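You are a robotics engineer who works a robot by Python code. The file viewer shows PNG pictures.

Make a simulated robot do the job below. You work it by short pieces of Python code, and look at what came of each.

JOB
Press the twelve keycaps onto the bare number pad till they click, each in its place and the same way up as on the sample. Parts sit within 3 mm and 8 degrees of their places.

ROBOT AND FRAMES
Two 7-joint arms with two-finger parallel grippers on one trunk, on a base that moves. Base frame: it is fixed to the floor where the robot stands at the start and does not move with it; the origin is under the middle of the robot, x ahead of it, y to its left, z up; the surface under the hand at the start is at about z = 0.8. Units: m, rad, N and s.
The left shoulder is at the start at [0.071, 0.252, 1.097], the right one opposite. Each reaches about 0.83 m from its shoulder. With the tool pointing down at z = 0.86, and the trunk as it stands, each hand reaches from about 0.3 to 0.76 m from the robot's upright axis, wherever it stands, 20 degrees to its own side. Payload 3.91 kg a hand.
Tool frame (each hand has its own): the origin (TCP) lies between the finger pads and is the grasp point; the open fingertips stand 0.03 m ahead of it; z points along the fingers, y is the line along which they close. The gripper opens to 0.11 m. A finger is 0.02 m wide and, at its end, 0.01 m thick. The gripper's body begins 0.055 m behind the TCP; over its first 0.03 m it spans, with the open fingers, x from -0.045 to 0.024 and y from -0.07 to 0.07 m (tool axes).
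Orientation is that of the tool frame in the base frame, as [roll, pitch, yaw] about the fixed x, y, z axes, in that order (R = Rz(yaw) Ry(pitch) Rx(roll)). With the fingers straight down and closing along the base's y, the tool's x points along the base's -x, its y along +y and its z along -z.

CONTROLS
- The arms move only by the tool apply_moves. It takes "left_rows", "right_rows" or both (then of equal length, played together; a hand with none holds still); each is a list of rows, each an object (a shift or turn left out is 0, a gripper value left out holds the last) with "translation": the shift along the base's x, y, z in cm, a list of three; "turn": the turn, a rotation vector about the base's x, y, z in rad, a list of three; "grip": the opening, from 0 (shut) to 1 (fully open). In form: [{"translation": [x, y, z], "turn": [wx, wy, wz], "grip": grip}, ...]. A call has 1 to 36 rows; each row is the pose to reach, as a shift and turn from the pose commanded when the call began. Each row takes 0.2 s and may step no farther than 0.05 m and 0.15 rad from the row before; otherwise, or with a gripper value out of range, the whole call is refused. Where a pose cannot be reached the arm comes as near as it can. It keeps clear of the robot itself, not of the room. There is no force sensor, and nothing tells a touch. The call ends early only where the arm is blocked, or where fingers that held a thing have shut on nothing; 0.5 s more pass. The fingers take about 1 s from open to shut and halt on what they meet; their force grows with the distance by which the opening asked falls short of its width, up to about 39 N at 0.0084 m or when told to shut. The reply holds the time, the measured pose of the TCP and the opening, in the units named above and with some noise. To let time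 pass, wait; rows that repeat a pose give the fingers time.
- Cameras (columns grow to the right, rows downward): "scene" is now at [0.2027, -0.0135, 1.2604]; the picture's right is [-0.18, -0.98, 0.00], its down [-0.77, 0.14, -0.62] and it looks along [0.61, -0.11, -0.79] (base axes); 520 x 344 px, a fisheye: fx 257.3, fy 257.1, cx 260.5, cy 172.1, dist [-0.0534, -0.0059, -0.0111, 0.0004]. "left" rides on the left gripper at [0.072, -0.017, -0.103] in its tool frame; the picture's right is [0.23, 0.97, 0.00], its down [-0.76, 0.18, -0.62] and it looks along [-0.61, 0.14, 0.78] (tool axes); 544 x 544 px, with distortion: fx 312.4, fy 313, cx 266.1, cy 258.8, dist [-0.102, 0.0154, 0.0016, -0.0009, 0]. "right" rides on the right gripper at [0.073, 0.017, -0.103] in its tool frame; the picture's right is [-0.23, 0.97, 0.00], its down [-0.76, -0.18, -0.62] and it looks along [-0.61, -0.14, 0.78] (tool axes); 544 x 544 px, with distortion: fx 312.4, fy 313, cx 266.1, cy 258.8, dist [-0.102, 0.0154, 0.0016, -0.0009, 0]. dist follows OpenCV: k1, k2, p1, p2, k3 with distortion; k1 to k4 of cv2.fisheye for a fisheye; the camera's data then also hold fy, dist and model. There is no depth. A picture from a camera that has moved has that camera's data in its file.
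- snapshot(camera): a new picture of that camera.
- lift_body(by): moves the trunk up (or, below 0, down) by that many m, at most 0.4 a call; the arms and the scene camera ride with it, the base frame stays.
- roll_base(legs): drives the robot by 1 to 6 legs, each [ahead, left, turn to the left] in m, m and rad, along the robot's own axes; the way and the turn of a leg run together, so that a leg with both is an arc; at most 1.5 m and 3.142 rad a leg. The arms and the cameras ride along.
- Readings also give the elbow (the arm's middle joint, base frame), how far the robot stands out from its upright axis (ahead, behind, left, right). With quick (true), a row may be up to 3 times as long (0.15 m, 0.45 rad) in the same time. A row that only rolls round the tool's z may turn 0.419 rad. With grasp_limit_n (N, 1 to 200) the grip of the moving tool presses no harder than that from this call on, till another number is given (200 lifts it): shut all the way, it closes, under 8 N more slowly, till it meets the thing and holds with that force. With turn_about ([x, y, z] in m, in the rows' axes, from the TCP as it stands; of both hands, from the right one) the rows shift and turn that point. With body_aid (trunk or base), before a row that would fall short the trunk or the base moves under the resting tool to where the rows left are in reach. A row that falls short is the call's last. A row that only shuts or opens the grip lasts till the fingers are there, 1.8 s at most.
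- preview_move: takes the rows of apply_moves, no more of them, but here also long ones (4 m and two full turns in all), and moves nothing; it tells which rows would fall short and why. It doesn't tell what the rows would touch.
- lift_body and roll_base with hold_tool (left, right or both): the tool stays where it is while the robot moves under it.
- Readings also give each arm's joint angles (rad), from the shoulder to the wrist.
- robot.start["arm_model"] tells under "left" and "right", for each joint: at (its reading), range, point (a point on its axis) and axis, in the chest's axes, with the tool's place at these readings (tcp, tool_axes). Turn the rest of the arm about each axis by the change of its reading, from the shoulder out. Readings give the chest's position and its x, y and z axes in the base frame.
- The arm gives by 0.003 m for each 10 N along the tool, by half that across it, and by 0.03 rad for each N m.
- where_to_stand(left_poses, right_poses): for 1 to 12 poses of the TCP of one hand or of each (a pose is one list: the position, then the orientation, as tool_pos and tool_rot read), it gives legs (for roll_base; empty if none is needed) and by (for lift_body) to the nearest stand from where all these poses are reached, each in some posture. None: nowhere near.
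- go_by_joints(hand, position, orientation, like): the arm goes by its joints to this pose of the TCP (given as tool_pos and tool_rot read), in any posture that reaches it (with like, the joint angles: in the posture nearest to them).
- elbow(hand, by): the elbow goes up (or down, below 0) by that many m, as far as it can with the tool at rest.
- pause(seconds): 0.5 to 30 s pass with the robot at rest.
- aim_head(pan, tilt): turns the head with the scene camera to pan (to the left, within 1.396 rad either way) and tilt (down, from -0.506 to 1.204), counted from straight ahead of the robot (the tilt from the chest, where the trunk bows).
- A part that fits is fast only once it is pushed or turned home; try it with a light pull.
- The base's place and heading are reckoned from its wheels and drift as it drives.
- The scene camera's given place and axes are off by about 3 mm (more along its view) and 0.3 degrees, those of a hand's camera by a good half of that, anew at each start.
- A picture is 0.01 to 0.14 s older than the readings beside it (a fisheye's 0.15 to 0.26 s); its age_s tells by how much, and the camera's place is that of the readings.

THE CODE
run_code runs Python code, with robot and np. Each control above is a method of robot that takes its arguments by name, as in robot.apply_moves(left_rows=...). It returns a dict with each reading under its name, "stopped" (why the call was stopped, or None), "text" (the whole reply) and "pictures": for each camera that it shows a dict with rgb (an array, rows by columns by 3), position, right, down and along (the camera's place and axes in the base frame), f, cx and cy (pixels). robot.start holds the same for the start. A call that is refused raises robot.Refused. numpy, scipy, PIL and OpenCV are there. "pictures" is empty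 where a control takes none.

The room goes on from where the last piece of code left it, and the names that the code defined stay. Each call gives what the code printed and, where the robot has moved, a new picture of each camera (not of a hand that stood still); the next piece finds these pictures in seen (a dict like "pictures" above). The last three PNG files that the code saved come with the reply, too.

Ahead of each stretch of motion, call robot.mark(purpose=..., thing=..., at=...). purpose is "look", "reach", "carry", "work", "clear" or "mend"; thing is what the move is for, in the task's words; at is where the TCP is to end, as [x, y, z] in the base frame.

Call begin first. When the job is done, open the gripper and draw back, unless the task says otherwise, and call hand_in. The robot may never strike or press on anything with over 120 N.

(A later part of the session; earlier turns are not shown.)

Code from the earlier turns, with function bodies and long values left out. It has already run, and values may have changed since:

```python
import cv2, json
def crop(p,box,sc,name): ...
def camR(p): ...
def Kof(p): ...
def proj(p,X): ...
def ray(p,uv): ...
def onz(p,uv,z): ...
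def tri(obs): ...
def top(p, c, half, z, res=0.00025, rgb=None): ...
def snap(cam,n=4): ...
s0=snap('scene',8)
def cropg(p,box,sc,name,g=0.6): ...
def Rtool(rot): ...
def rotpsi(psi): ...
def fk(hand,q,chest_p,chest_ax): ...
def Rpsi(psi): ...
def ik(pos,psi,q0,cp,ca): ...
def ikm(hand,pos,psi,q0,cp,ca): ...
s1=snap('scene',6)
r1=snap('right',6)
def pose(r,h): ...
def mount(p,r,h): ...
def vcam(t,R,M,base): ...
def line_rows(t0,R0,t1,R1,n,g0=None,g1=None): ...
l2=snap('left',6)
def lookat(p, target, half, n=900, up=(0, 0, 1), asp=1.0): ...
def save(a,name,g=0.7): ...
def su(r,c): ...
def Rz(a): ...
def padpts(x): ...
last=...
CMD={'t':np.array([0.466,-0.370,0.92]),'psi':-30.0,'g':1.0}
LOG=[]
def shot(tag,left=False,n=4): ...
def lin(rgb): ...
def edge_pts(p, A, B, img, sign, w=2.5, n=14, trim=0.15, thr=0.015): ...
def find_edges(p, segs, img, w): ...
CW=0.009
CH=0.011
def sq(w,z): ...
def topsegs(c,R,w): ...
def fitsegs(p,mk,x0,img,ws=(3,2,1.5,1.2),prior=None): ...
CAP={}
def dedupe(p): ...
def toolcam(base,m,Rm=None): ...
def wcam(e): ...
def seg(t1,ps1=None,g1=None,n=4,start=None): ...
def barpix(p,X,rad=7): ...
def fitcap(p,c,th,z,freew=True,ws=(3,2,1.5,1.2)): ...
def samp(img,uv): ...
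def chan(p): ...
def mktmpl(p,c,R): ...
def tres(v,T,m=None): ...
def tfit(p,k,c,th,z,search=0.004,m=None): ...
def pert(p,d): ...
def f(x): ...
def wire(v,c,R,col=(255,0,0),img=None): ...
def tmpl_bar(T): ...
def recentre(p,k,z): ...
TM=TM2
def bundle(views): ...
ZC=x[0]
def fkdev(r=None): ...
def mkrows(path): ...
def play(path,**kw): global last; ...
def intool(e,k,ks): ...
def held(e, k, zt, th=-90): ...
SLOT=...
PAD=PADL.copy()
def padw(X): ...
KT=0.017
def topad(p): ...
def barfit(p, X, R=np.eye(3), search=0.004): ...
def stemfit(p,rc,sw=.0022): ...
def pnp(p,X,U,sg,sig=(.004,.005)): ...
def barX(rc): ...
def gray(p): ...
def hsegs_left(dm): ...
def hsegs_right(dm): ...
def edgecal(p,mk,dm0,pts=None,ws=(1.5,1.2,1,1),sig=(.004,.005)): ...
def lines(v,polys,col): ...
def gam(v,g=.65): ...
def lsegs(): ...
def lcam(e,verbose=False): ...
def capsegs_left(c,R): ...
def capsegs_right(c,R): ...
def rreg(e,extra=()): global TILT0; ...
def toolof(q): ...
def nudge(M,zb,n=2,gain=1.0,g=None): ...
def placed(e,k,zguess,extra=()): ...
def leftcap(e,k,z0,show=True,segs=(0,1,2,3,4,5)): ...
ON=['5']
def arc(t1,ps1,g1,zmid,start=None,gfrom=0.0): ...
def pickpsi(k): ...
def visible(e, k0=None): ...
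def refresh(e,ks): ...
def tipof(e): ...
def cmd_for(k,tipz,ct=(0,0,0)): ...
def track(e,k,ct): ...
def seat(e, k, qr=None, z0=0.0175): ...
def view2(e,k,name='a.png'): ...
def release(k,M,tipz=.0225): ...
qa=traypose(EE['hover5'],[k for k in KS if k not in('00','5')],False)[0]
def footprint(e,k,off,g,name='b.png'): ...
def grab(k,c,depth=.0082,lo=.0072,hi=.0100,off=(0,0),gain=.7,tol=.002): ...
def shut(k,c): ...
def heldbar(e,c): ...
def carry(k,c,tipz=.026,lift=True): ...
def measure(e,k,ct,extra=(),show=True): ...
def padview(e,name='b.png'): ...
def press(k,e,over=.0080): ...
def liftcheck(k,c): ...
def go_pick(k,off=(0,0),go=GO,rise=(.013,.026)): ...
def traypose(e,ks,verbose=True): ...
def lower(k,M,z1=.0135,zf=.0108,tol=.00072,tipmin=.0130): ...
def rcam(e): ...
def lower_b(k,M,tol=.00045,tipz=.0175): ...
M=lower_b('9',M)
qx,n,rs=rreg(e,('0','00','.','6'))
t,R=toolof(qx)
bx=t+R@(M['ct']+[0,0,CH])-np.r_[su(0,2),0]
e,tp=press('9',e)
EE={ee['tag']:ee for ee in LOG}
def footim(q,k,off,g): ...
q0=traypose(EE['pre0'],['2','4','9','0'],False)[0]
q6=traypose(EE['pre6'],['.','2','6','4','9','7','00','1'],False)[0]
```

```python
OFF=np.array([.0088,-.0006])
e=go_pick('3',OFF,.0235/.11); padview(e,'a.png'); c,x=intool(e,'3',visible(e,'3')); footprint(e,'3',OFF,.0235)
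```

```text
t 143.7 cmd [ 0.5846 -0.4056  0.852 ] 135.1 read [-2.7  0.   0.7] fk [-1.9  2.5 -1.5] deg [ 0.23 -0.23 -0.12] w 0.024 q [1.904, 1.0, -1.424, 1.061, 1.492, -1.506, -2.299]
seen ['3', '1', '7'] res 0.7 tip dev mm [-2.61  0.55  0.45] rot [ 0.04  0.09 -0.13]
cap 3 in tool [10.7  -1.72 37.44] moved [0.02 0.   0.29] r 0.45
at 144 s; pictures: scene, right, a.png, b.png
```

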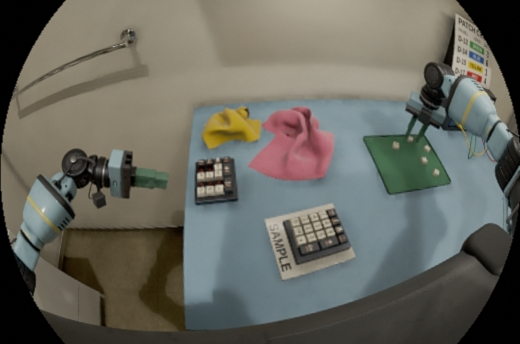

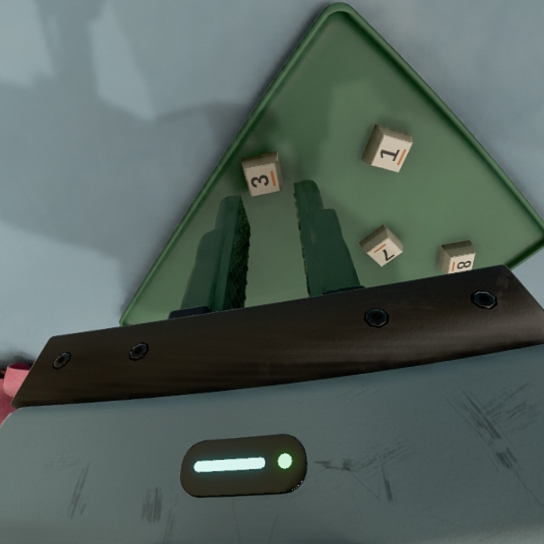

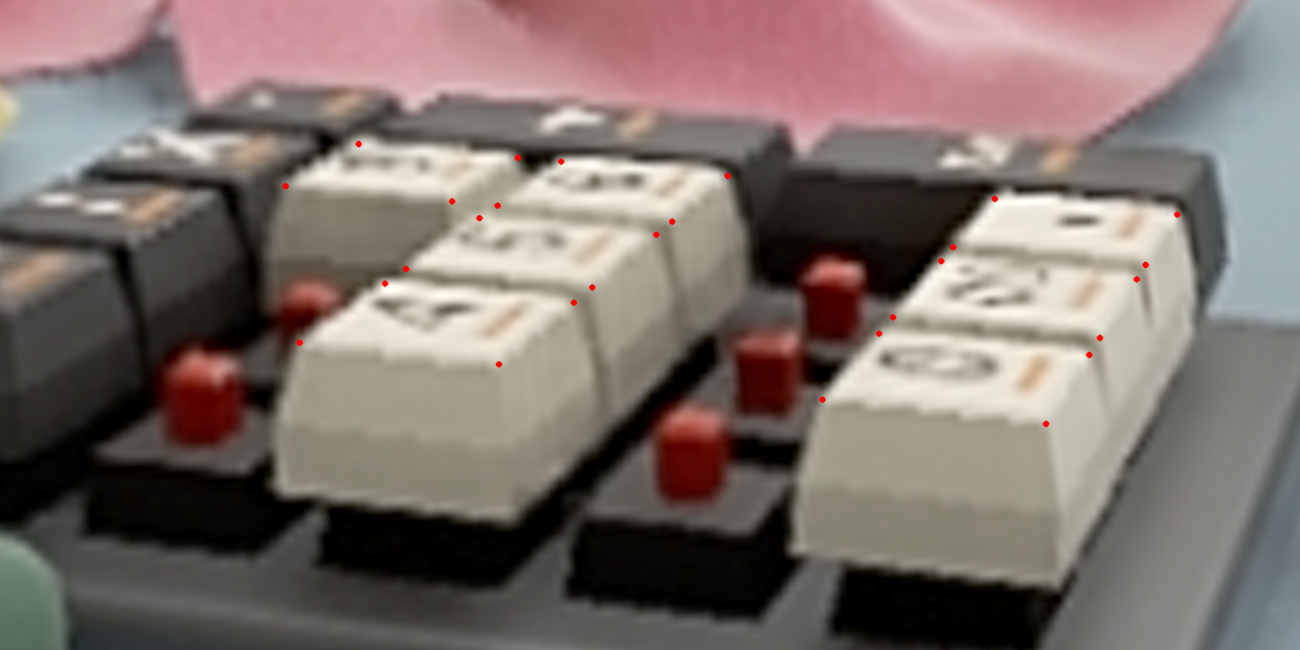

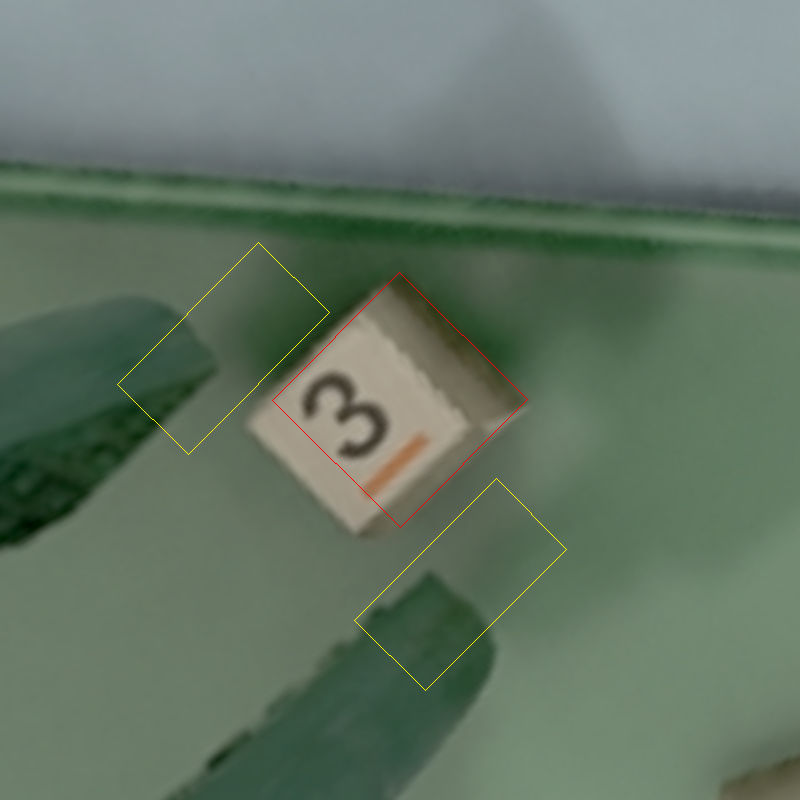

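```python
OFF=np.array([.0093,-.0008])
c=grab('3',c,depth=.0081,off=OFF,gain=.45,tol=.0016)
```

```text
t 144.6 cmd [ 0.5853 -0.4058  0.8364] 135.1 read [-1.2  1.  -0.6] fk [-0.8  2.8 -2.8] deg [ 0.23 -0.23 -0.24] w 0.024 q [1.874, 0.984, -1.424, 1.035, 1.489, -1.475, -2.309]
Traceback (most recent call last):
  File "code29", line 21, in intool
    q,t,R=traypose(e,ks); x,r=tfit(q,k,CAP[k],CAP[k][2],ZC); c=R.T@(np.r_[x[:2],ZC]-t)
          ~~~~~~~~^^^^^^
  File "code63", line 11, in traypose
    so=least_squares(f,np.zeros(6),x_scale=1e-3,loss='soft_l1')
  File "code63", line 10, in f
    q=pert(p,d); t,R=toolof(q); return np.r_[((proj(q,X)-U)/0.15).ravel(),(t+R@[0,0,.03]-tip0)/[.0015,.0015,.0006],d[3:]/.003]
                                               ~~~~^^^^^
  File "code2", line 19, in proj
    return np.stack([p['f']*u+p['cx'],p['fy']*v+p['cy']],-1).reshape(sh+(2,))
           ~~~~~~~~~~~~~~~~~~~~~~~~~~~~~~~~~~~~~~~~~~~~~~~~~~~~~~~~~^^^^^^^^^
ValueError: cannot reshape array of size 0 into shape (2,)
at 145 s; pictures: scene, right
```

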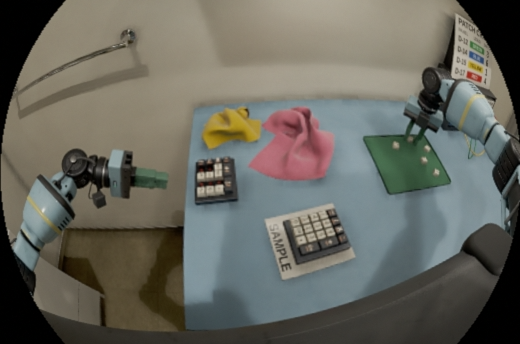

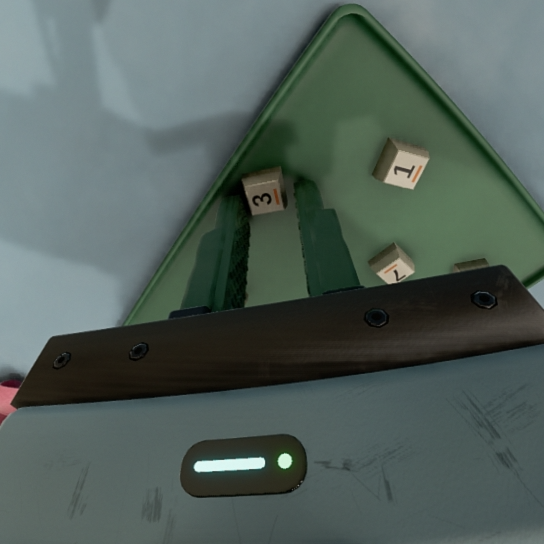

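```python
EE={ee['tag']:ee for ee in LOG}
def renew(e,k):
    p=wcam(e); x,r=tfit(p,k,CAP[k],CAP[k][2],ZC,.005); TM[k]=mktmpl(p,np.r_[x[:2],ZC],Rz(np.radians(x[2]))); print(k,round(r,2),round(x[2]-CAP[k][2],1))
renew(EE['pre3'],'3'); renew(EE['pre3'],'1'); renew(EE['pre9'],'2')
e=LOG[-1]; c,x=intool(e,'3',visible(e,'3'))
if .0072<.03-c[2]<.01: c=shut('3',c)
```

```text
3 0.46 0.4
1 0.47 -0.1
2 0.3 -0.2
seen ['3', '1'] res 0.1 tip dev mm [-1.59  0.35 -0.64] rot [-0.03  0.02 -0.06]
cap 3 in tool [ 9.18 -0.79 20.82] moved [-0.01  0.    0.12] r 0.19
t 145.6 cmd [ 0.5853 -0.4058  0.8364] 135.1 read [-1.1  1.  -0.5] fk [-0.8  2.8 -2.8] deg [ 0.23 -0.23 -0.24] w 0.0172 q [1.874, 0.984, -1.424, 1.035, 1.489, -1.475, -2.309]
at 146 s; pictures: scene, right, c.png
```

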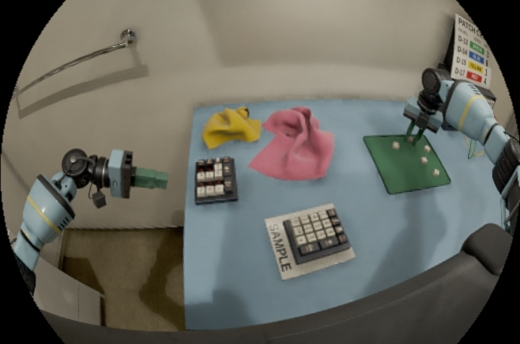

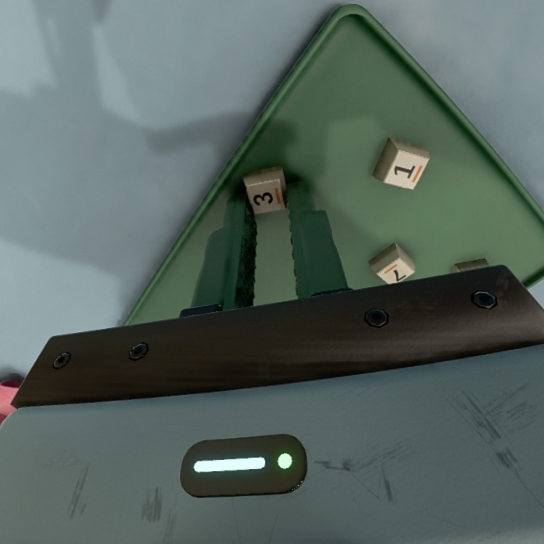

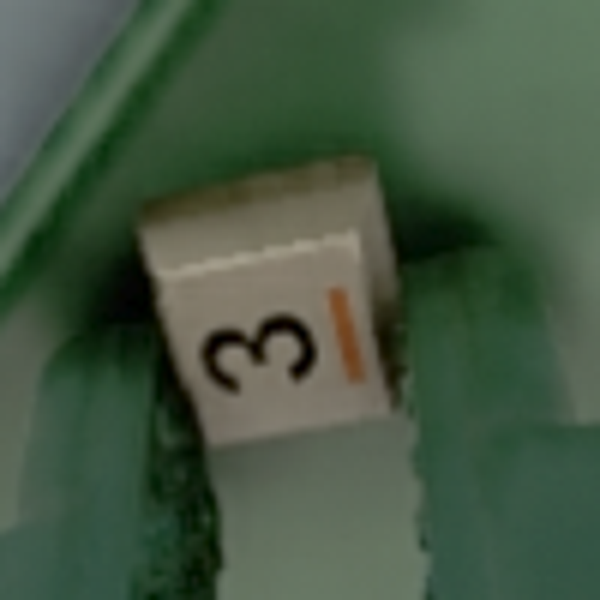

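```python
c[1]=-.0002
e,M=carry('3',c); print({k:seat(e,k) for k in ON})
```

```text
t 149.7 cmd [0.5255 0.1453 0.8725] 87.4 read [-0.1  1.4 -1.4] fk [ 0.2  2.7 -2.3] deg [-0.17  0.16  0.48] w 0.0172 q [1.965, 0.112, -1.501, 1.377, 1.436, -1.602, -0.272]
bars 5 res 0.05 bar [ 7.6  1.6 59. ] | left segs [-0.16, -0.05, -0.15, 0.79] bar res [-0.01  0.01]
cap 3 err u,v [0.34 0.18] bottom z 23.44 tip z 25.44 in tool [ 9.28 -0.31 20.96] rot [ 0.19 -0.    0.34]
{'5': (np.float64(-11.56), np.float64(-3.21), np.False_), '6': (np.float64(-1.02), np.float64(0.25), np.False_), '.': (np.float64(0.14), np.float64(0.01), True), '00': (np.float64(-2.14), np.float64(-0.12), np.False_), '0': (np.float64(-0.62), np.float64(0.12), np.False_), '4': (np.float64(2.4), np.float64(-0.67), np.False_), '9': (np.float64(-0.18), np.float64(0.11), True)}
at 150 s; pictures: scene, right, b.png
```

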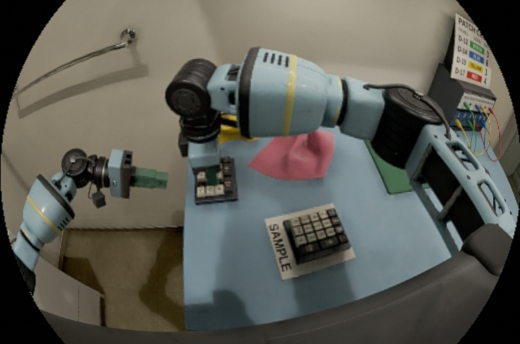

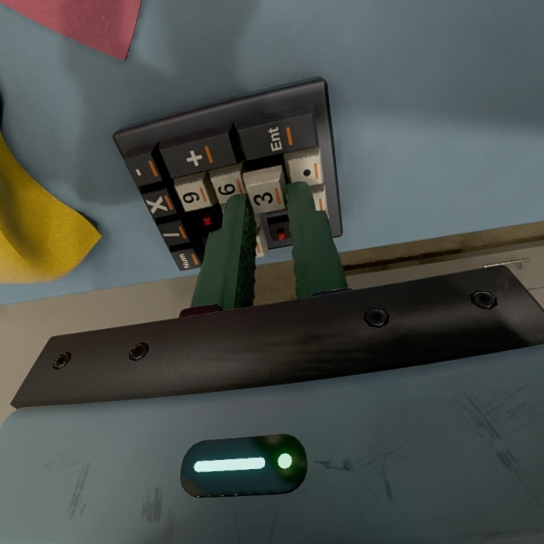

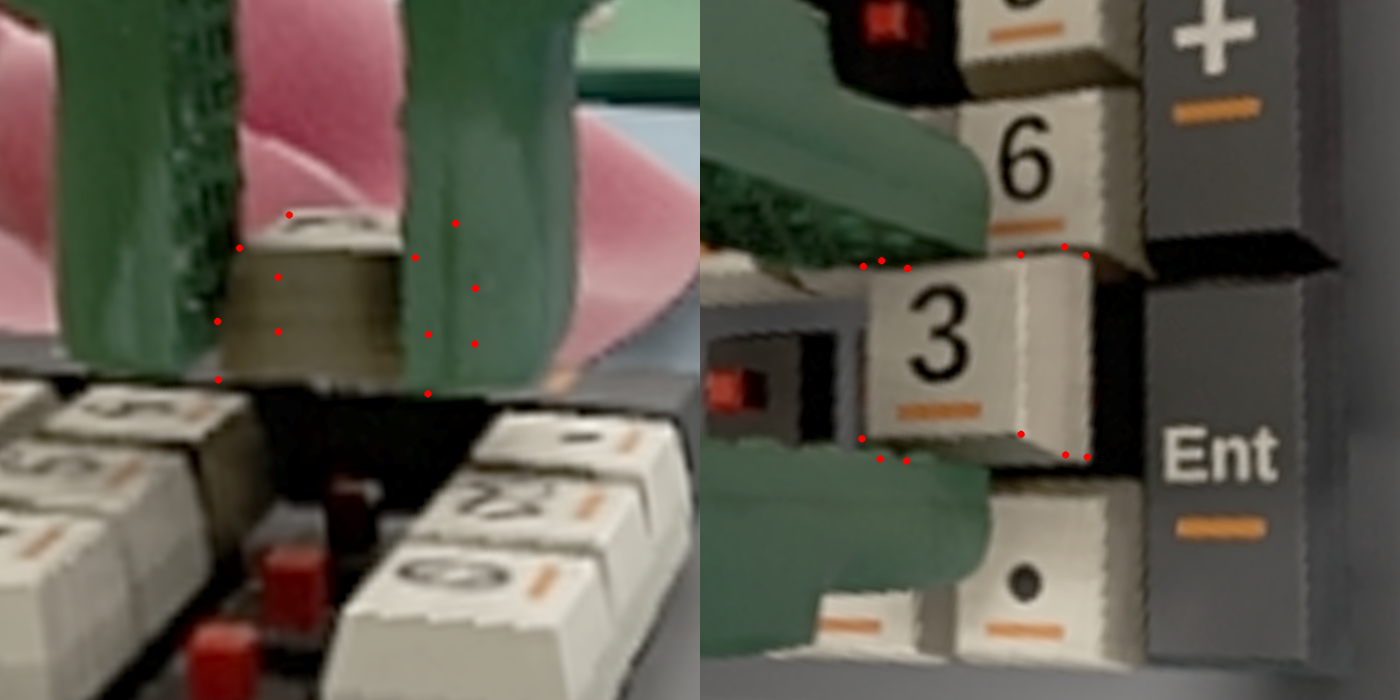

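```python
def finish_b(k,M):
    M=lower_b(k,M)
    assert np.abs(M['err']).max()<.0005 and M['tip'][2]<.0182 and M['slip']<.5
    e,s=release(k,M,tipz=.0218)
    assert s[2] and s[0]<2.2 and abs(s[1])<.6
    return press(k,e)
FF=np.array([-.0002,-.0004])
e,tp=finish_b('3',M)
```

```text
t 150.6 cmd [0.5254 0.1455 0.8661] 87.5 read [-0.6  2.  -1.1] fk [-0.1  2.7 -0.4] deg [ 0.06  0.03 -0.15] w 0.0172 q [1.957, 0.113, -1.504, 1.379, 1.428, -1.595, -0.264]
cap 3 err u,v [-0.15  0.17] bottom 17.57 tip 19.58 slip px [ 0.01 -0.01] rot [ 0.33 -0.11 -0.12] bars 5 0.09
t 151.1 cmd [0.5255 0.1454 0.864 ] 87.5 read [-0.4  1.4  0.7] fk [ 0.2  2.5 -0.9] deg [ 0.06  0.03 -0.15] w 0.0172 q [1.953, 0.113, -1.506, 1.377, 1.424, -1.592, -0.264]
cap 3 err u,v [-0.06 -0.05] bottom 15.44 tip 17.45 slip px [0.01 0.02] rot [ 0.33 -0.11 -0.14] bars 5 0.1
t 152.3 cmd [0.5255 0.1454 0.8684] 87.5 read [-0.9  1.3 -0.9] fk [-0.2  2.4 -1.2] deg [-0.06  0.04 -0.15] w 0.0225 q [1.958, 0.113, -1.501, 1.379, 1.429, -1.6, -0.264]
rests above home by, du, ok (np.float64(1.15), np.float64(-0.18), True)
t 153.9 cmd [0.5259 0.1361 0.8554] 87.5 read [0.4 1.  7.6] fk [1.5 2.  6.1] deg [ 0.11 -0.1  -0.15] w 0.0001 q [1.946, 0.14, -1.501, 1.398, 1.417, -1.593, -0.271]
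tip on cap [ 0.9  -0.42 17.01]
at 154 s; pictures: scene, right, a.png
```

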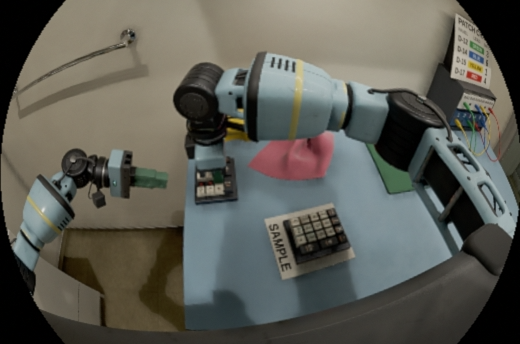

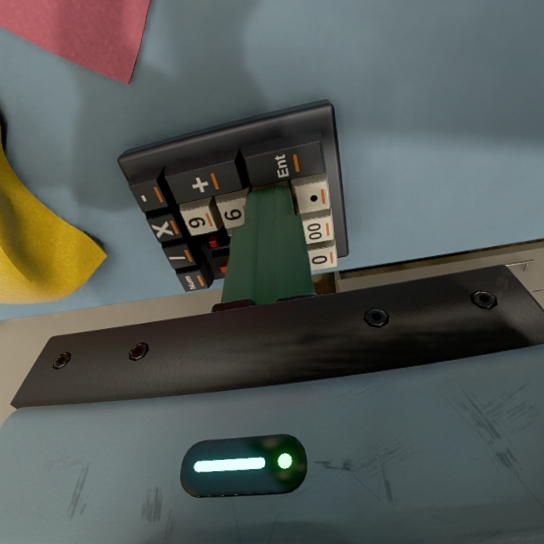

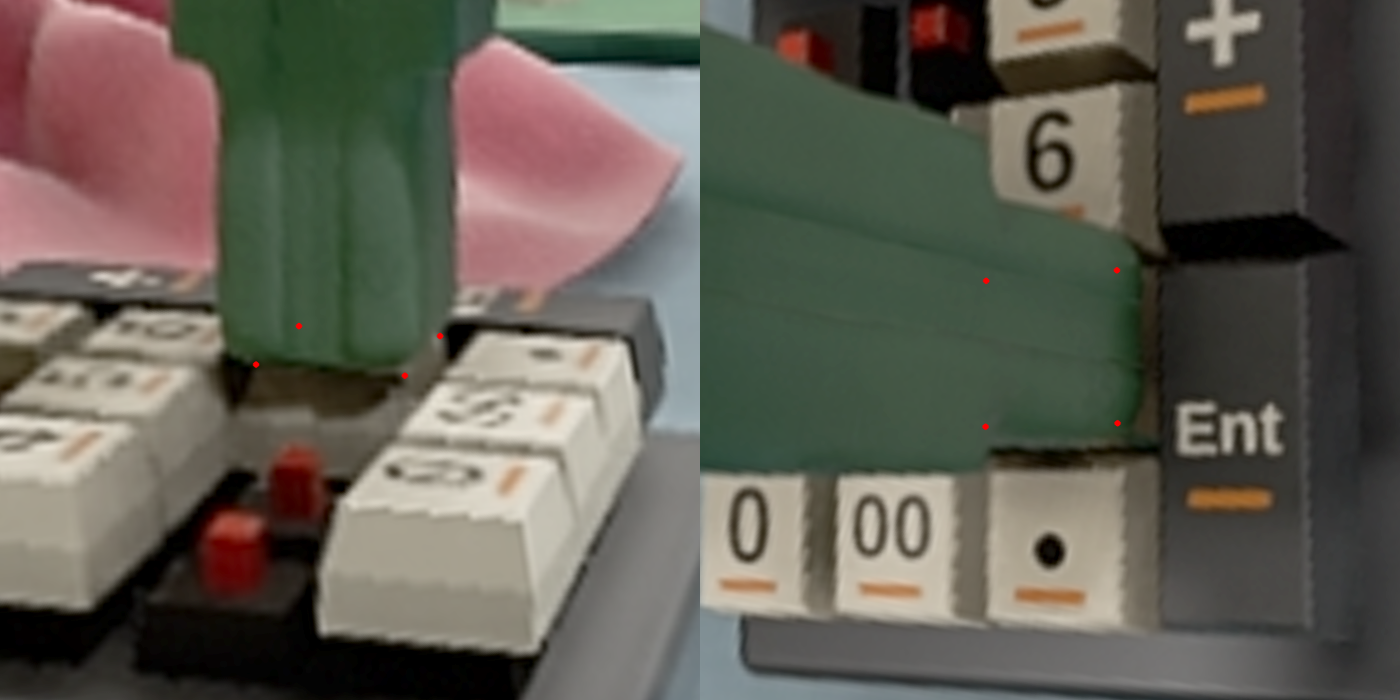

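```python
def press(k,e,over=.0080):
    tip=tipof(e); d=Rz(PAD[3])@np.r_[(su(*SLOT[k])+[-.0004,.0001]-tip[:2]),0]
    t1=CMD['t']+.6*d; dz=tip[2]-KT+over; t2=t1-[0,0,dz]
    robot.mark(purpose='work',thing='keycap '+k+' (press till it clicks)',at=t2.tolist())
    play([(CMD['t'],CMD['psi'],0)]+[(t1-[0,0,dz*s],CMD['psi'],0) for s in (.25,.55,.85,1)],grasp_limit_n=200); e=shot('press'+k,True)
    tp=tipof(e)-np.r_[su(*SLOT[k]),0]; print('tip on cap',(tp*1e3).round(2)); view2(e,k)
    assert abs(tp[2]-KT)<.0004 and np.abs(tp[:2]).max()<.0014
    ON.append(k); return e,tp
def seats(e):
    qr=rreg(e)[0]; o={k:seat(e,k,qr) for k in ON}; print('above seated height, mm:',{k:float(v[0]) for k,v in o.items() if v[2]})
def fetch(k):
    e=go_pick(k); padview(e,'a.png'); c,x=intool(e,k,visible(e,k))
    assert np.abs(c[:2]).max()<.003 and abs(x[2]-CAP[k][2])<4
    c=grab(k,c,depth=.0080,gain=.45); assert c is not None and last['right_gripper_width']>.0168
    c[1]=-.0002; e,M=carry(k,c); seats(e); return e,M,c
e,M,c=fetch('2')
```

```text
t 158.3 cmd [ 0.5749 -0.3425  0.852 ] -32.3 read [ 0.5  0.5 -0.9] fk [ 1.   0.8 -1. ] deg [-0.02  0.15 -0.02] w 0.028 q [1.866, 1.004, -1.379, 1.274, 1.456, -1.534, 0.827]
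seen ['2', '1', '7'] res 0.5 tip dev mm [ 0.12 -1.12 -0.94] rot [-0.05 -0.04 -0.17]
cap 2 in tool [ 1.12  0.62 36.06] moved [ 0.   -0.   -0.21] r 0.24
t 159.2 cmd [ 0.5747 -0.342   0.8379] -32.3 read [-0.1 -0.2 -0.8] fk [ 1.2  0.7 -1.3] deg [-0.06  0.18 -0.02] w 0.028 q [1.84, 0.997, -1.381, 1.265, 1.447, -1.508, 0.826]
seen ['2', '7'] res 0.2 tip dev mm [ 0.41 -0.74 -0.72] rot [ 0.03 -0.02 -0.1 ]
cap 2 in tool [ 0.69 -0.15 22.21] moved [-0.01  0.01  0.61] r 0.28
t 160.4 cmd [ 0.5747 -0.342   0.8379] -32.3 read [-0.1  0.  -0.7] fk [ 1.2  0.7 -1.3] deg [-0.06  0.18 -0.02] w 0.017 q [1.84, 0.997, -1.381, 1.265, 1.447, -1.508, 0.826]
seen ['7'] res 0.0 tip dev mm [ 0.29 -0.6  -0.82] rot [-0.01  0.01  0.01]
cap 2 in tool [ 0.79 -0.2  22.12] moved [-0.24  0.17  0.96] r 0.37
t 164.9 cmd [0.5259 0.1559 0.8725] 87.4 read [-1.1  2.1  0.7] fk [-1.3  3.2 -3.7] deg [ 0.33 -0.34  0.02] w 0.017 q [1.965, 0.086, -1.506, 1.358, 1.433, -1.59, -0.258]
bars 5 res 0.14 bar [ 7.5  1.7 46. ] | left segs [-0.09, -0.41, -0.11, -0.21, 0.34, 0.36] bar res [-0.08  0.03]
cap 2 err u,v [-0.72  0.16] bottom z 23.63 tip z 26.44 in tool [ 0.87 -0.24 21.8 ] rot [ 0.68 -0.46 -0.07]
above seated height, mm: {'6': -0.01, '.': 0.18, '00': 0.09, '9': 0.06, '3': -0.07}
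at 165 s; pictures: scene, right, a.png, c.png, b.png
```

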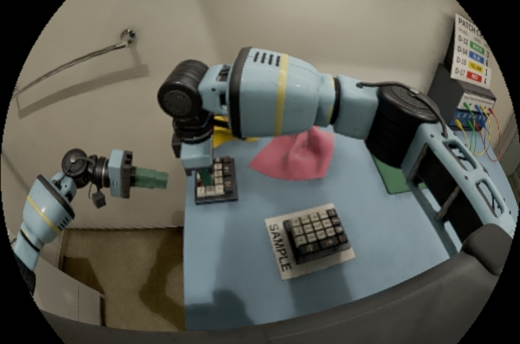

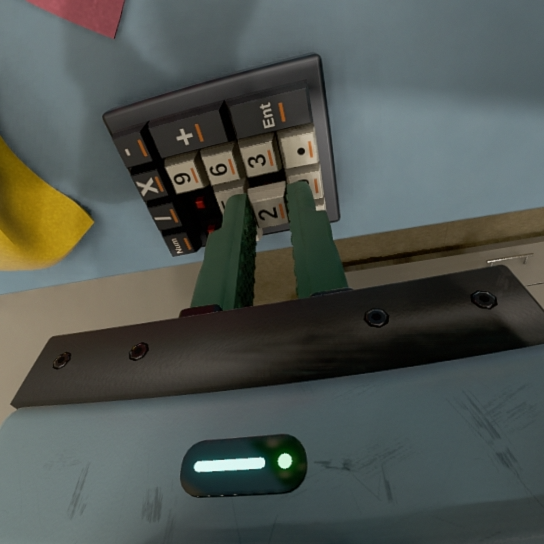

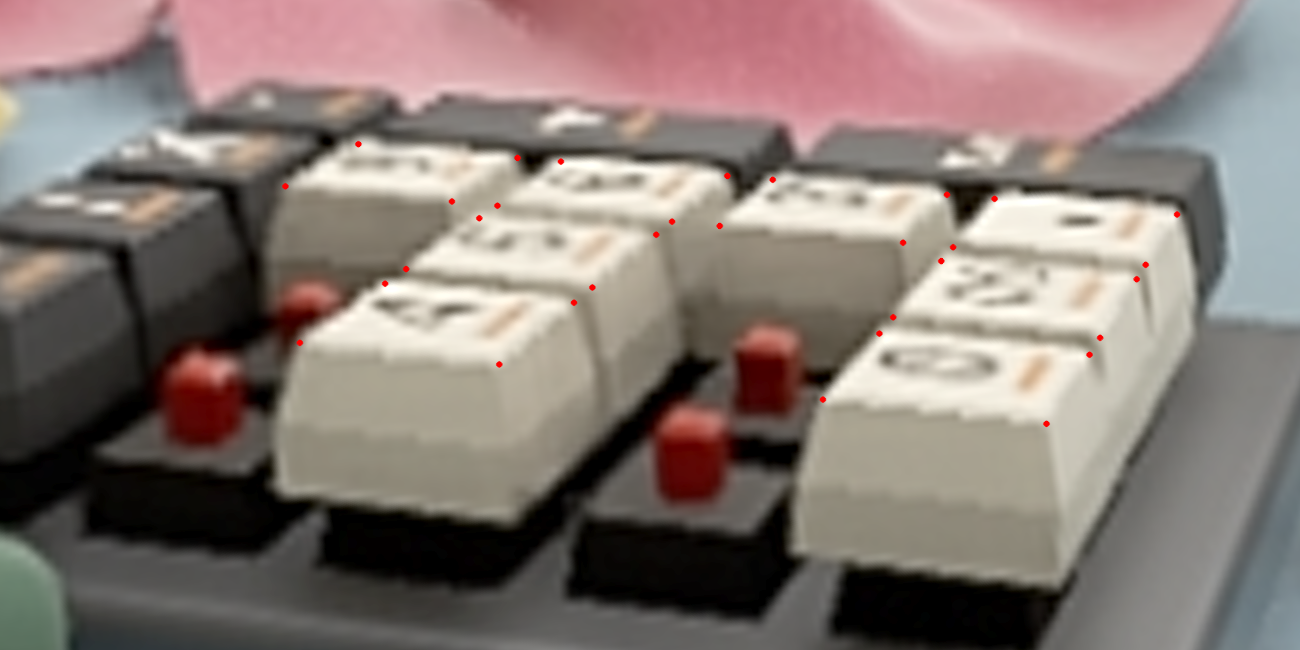

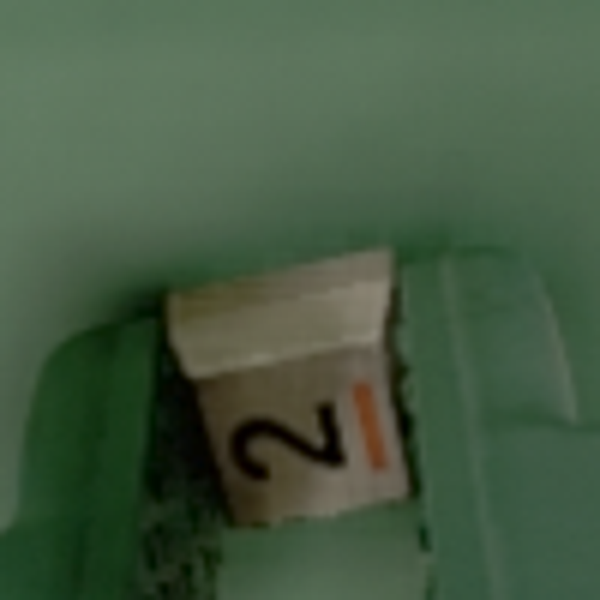

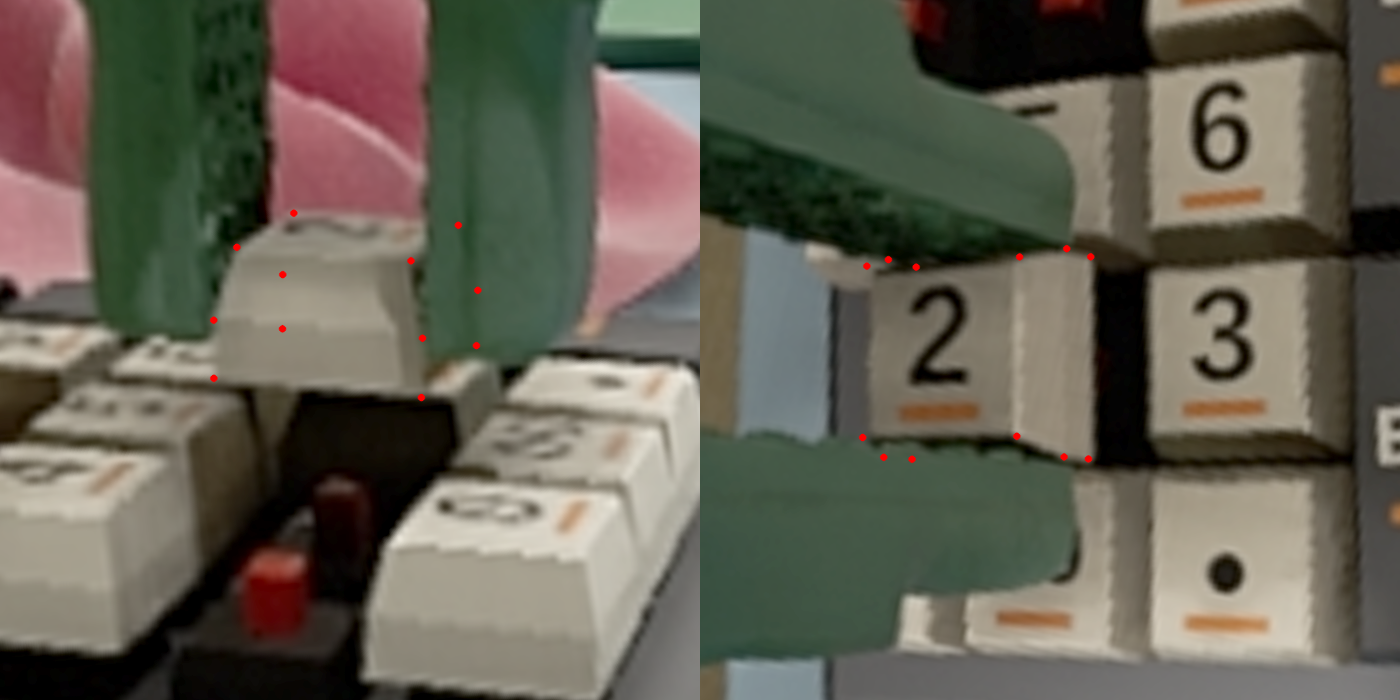

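```python
FF=np.array([0,-.0003])
e,tp=finish_b('2',M)
e,M,c=fetch('8')
```

```text
t 165.8 cmd [0.5264 0.156  0.8651] 87.5 read [-0.5  1.7 -0.3] fk [-0.3  2.7 -2.8] deg [-0.01 -0.15 -0.15] w 0.017 q [1.955, 0.082, -1.511, 1.346, 1.424, -1.585, -0.264]
cap 2 err u,v [0.23 0.24] bottom 16.49 tip 19.29 slip px [0.08 0.05] rot [ 0.38 -0.31 -0.12] bars 5 0.06
t 166.3 cmd [0.5262 0.1559 0.8633] 87.5 read [-0.5  0.9  0.2] fk [ 0.1  2.8 -3.6] deg [-0.01 -0.15 -0.15] w 0.017 q [1.951, 0.082, -1.513, 1.344, 1.421, -1.581, -0.265]
cap 2 err u,v [0.25 0.25] bottom 14.43 tip 17.23 slip px [0.12 0.1 ] rot [ 0.35 -0.3  -0.14] bars 5 0.08
t 167.4 cmd [0.5262 0.1559 0.8678] 87.5 read [-0.9  0.3 -0.8] fk [-0.3  1.8 -4.6] deg [-0.01 -0.15 -0.15] w 0.0223 q [1.955, 0.086, -1.508, 1.351, 1.424, -1.587, -0.262]
rests above home by, du, ok (np.float64(1.59), np.float64(-0.06), True)
t 168.9 cmd [0.5262 0.1559 0.8561] 87.5 read [-2.4  0.9  6.7] fk [0.7 1.9 3.2] deg [-0.01 -0.26 -0.27] w 0.0002 q [1.948, 0.084, -1.51, 1.346, 1.415, -1.583, -0.265]
tip on cap [-0.16 -0.09 17.17]
t 173.7 cmd [ 0.4609 -0.4302  0.852 ] -45.4 read [-0.4  0.7 -1.8] fk [ 0.5  2.4 -2. ] deg [ 0.19 -0.03 -0.1 ] w 0.0283 q [1.784, 1.4, -1.377, 1.571, 1.522, -1.459, 0.962]
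seen ['8'] res 0.0 tip dev mm [-0.61  0.69 -0.97] rot [ 0.  0. -0.]
cap 8 in tool [-0.59 -0.42 36.03] moved [ 0.   -0.   -1.25] r 0.3
t 174.5 cmd [ 0.4609 -0.4305  0.8379] -45.4 read [ 1.2  1.3 -0.2] fk [ 0.4  2.8 -1.5] deg [0.15 0.1  0.01] w 0.0283 q [1.759, 1.393, -1.386, 1.562, 1.517, -1.426, 0.96]
seen ['8'] res 0.0 tip dev mm [-0.14  0.76 -0.96] rot [-0. -0. -0.]
cap 8 in tool [-0.   -0.6  22.01] moved [ 0.   -0.   -0.74] r 0.28
t 175.7 cmd [ 0.4609 -0.4305  0.8379] -45.4 read [ 1.2  1.3 -0.1] fk [ 0.4  2.8 -1.5] deg [0.15 0.1  0.01] w 0.0174 q [1.759, 1.393, -1.386, 1.562, 1.517, -1.426, 0.96]
t 180.3 cmd [0.5639 0.1536 0.8725] 87.4 read [ 1.   1.2 -1.5] fk [ 0.8  2.6 -2.1] deg [-0.05  0.09 -0.04] w 0.0174 q [1.974, 0.026, -1.492, 1.148, 1.431, -1.593, -0.408]
bars 4 res 0.07 bar [ 7.5  1.7 45. ] | left segs [-0.12, -0.5, -0.1, 0.07, 0.12, 0.29] bar res [-0.43  0.09]
cap 8 err u,v [1.02 0.35] bottom z 22.31 tip z 25.66 in tool [-0.32 -0.33 22.35] rot [ 0.33 -0.08 -0.08]
above seated height, mm: {'5': 0.07, '6': 0.01, '.': 0.36, '00': 0.21, '0': 0.44, '9': -0.14, '3': 0.13, '2': 0.14}
at 180 s; pictures: scene, right, a.png, c.png, b.png
```

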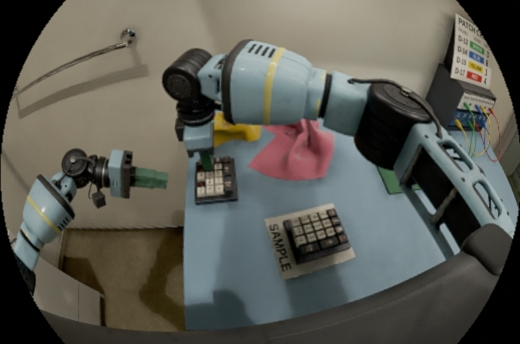

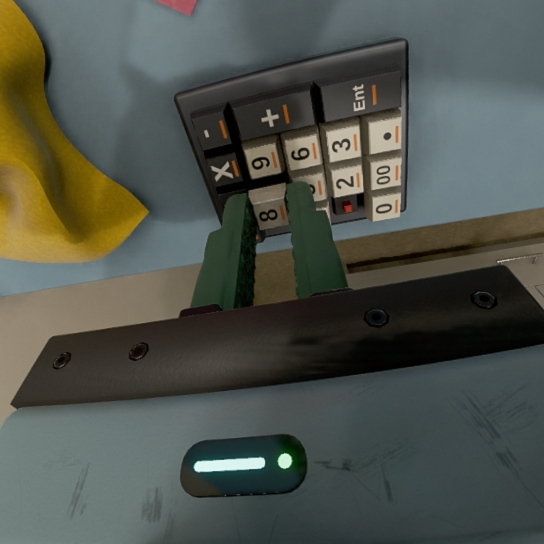

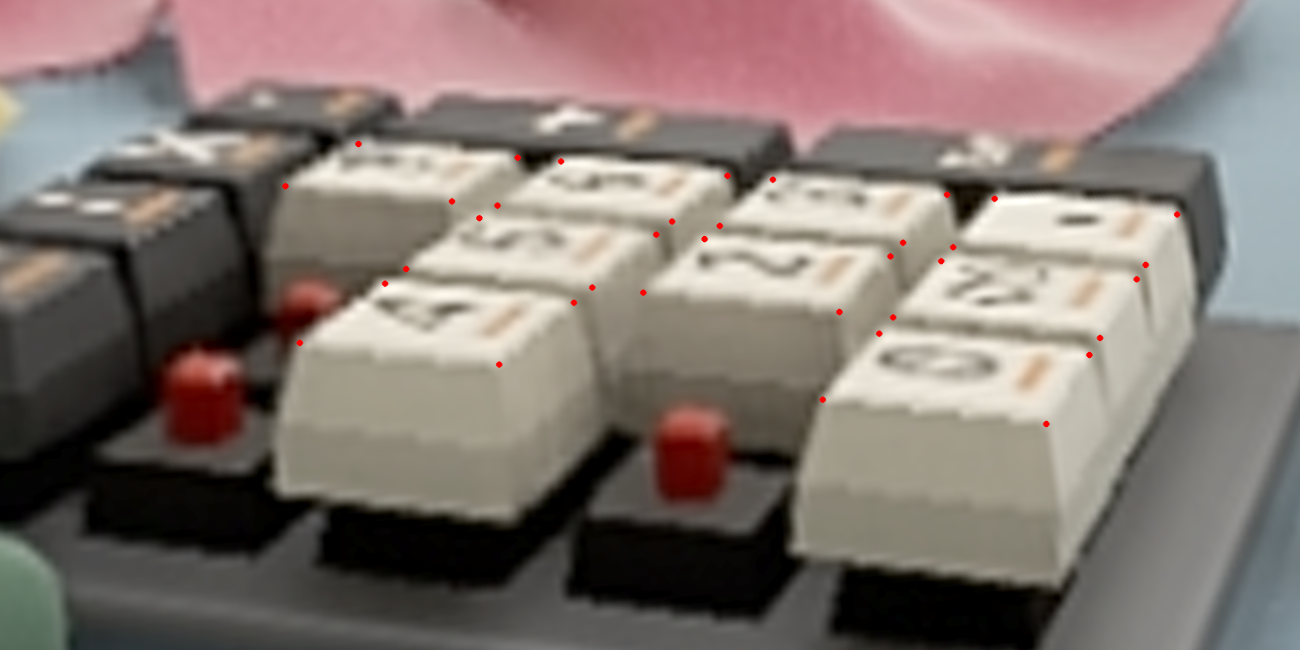

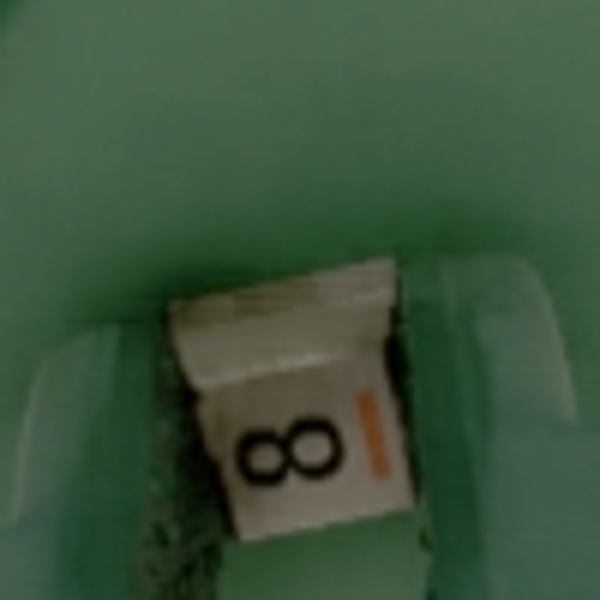

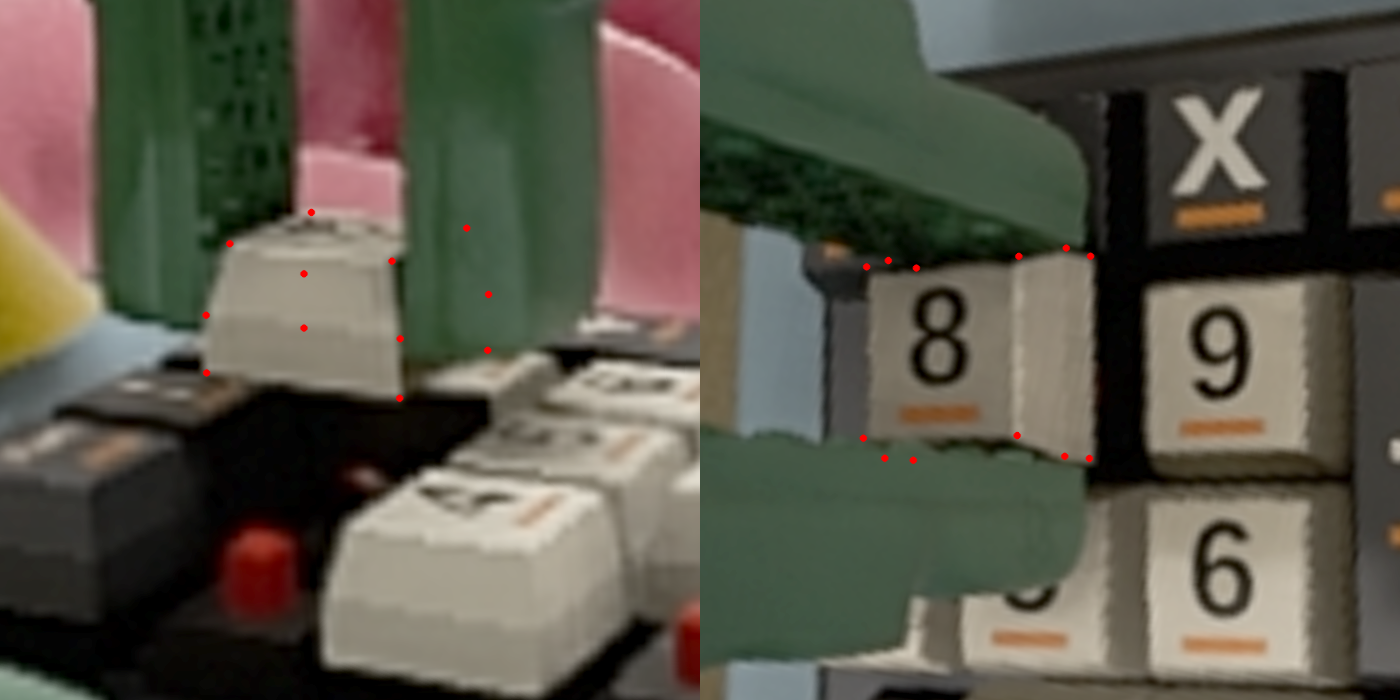

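```python
M['ct'][1]=-.00022
e,tp=finish_b('8',M)
e,M,c=fetch('7')
```

```text
t 181.2 cmd [0.5633 0.1536 0.8659] 87.5 read [ 0.7  0.7 -0.1] fk [ 0.1  1.6 -1.8] deg [-0.12 -0.03 -0.27] w 0.0174 q [1.963, 0.031, -1.496, 1.157, 1.422, -1.585, -0.403]
cap 8 err u,v [-0.24 -0.6 ] bottom 16.47 tip 19.82 slip px [0.22 0.06] rot [ 0.28 -0.21 -0.16] bars 4 0.04
t 181.8 cmd [0.5634 0.154  0.8635] 87.5 read [ 0.3  0.2 -0.9] fk [ 0.5  1.6 -1.4] deg [-0.12 -0.03 -0.27] w 0.0174 q [1.96, 0.03, -1.497, 1.154, 1.419, -1.581, -0.405]
cap 8 err u,v [-0.01 -0.15] bottom 14.12 tip 17.47 slip px [0.21 0.03] rot [ 0.27 -0.2  -0.15] bars 4 0.07
t 183.1 cmd [0.5634 0.154  0.8679] 87.5 read [-0.1  1.1 -1.2] fk [-1.   3.  -2.6] deg [-0.12 -0.03 -0.27] w 0.0223 q [1.963, 0.028, -1.492, 1.157, 1.422, -1.588, -0.401]
rests above home by, du, ok (np.float64(1.43), np.float64(0.21), True)
t 184.5 cmd [0.5639 0.1538 0.8558] 87.5 read [-0.3  1.1  6.5] fk [1.2 2.  5.6] deg [-0.07 -0.26 -0.1 ] w 0.0 q [1.957, 0.028, -1.494, 1.15, 1.412, -1.581, -0.407]
tip on cap [-0.34 -0.19 17.37]
t 190.6 cmd [ 0.5083 -0.4109  0.852 ] -100.4 read [ 0.2  2.8 -1.5] fk [-0.2  3.2 -3.3] deg [ 0.2  -0.19  0.18] w 0.0279 q [1.796, 1.25, -1.349, 1.438, 1.489, -1.496, 1.929]
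seen ['7'] res 0.0 tip dev mm [-0.6   1.77 -0.97] rot [ 0.  0. -0.]
cap 7 in tool [-1.75  0.4  36.02] moved [ 0.   -0.    0.77] r 0.28
t 191.4 cmd [ 0.5083 -0.4117  0.8379] -100.4 read [-0.7  1.1  0.3] fk [-1.   2.2 -2.9] deg [ 0.1  -0.11  0.23] w 0.0279 q [1.77, 1.246, -1.354, 1.426, 1.485, -1.466, 1.923]
seen ['7'] res 0.0 tip dev mm [-1.24  0.92 -0.94] rot [-0. -0.  0.]
cap 7 in tool [2.000e-02 7.400e-01 2.205e+01] moved [ 0.   -0.    0.97] r 0.31
t 192.6 cmd [ 0.5083 -0.4117  0.8379] -100.4 read [-0.6  1.2  0.6] fk [-0.8  2.7 -2.5] deg [-0.01 -0.03 -0.05] w 0.0171 q [1.77, 1.246, -1.353, 1.428, 1.484, -1.466, 1.929]
t 198.7 cmd [0.5646 0.1727 0.8725] 87.4 read [-1.9  1.3 -0.1] fk [-1.   2.9 -2.3] deg [0.   0.03 0.13] w 0.0171 q [1.977, -0.03, -1.496, 1.091, 1.431, -1.585, -0.412]
bars 5 res 0.04 bar [ 7.6  1.7 47. ] | left segs [-0.19, -0.18, -0.23, -0.12, 0.38, 0.36] bar res [-0.36  0.1 ]
cap 7 err u,v [-1.02  0.59] bottom z 22.45 tip z 25.94 in tool [-0.07 -0.42 22.49] rot [ 0.38 -0.14  0.17]
above seated height, mm: {'5': -0.01, '6': -0.08, '.': 0.28, '00': 0.19, '0': 0.19, '4': 0.02, '9': -0.19, '3': 0.1, '2': -0.03, '8': -0.16}
at 199 s; pictures: scene, right, a.png, c.png, b.png
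```

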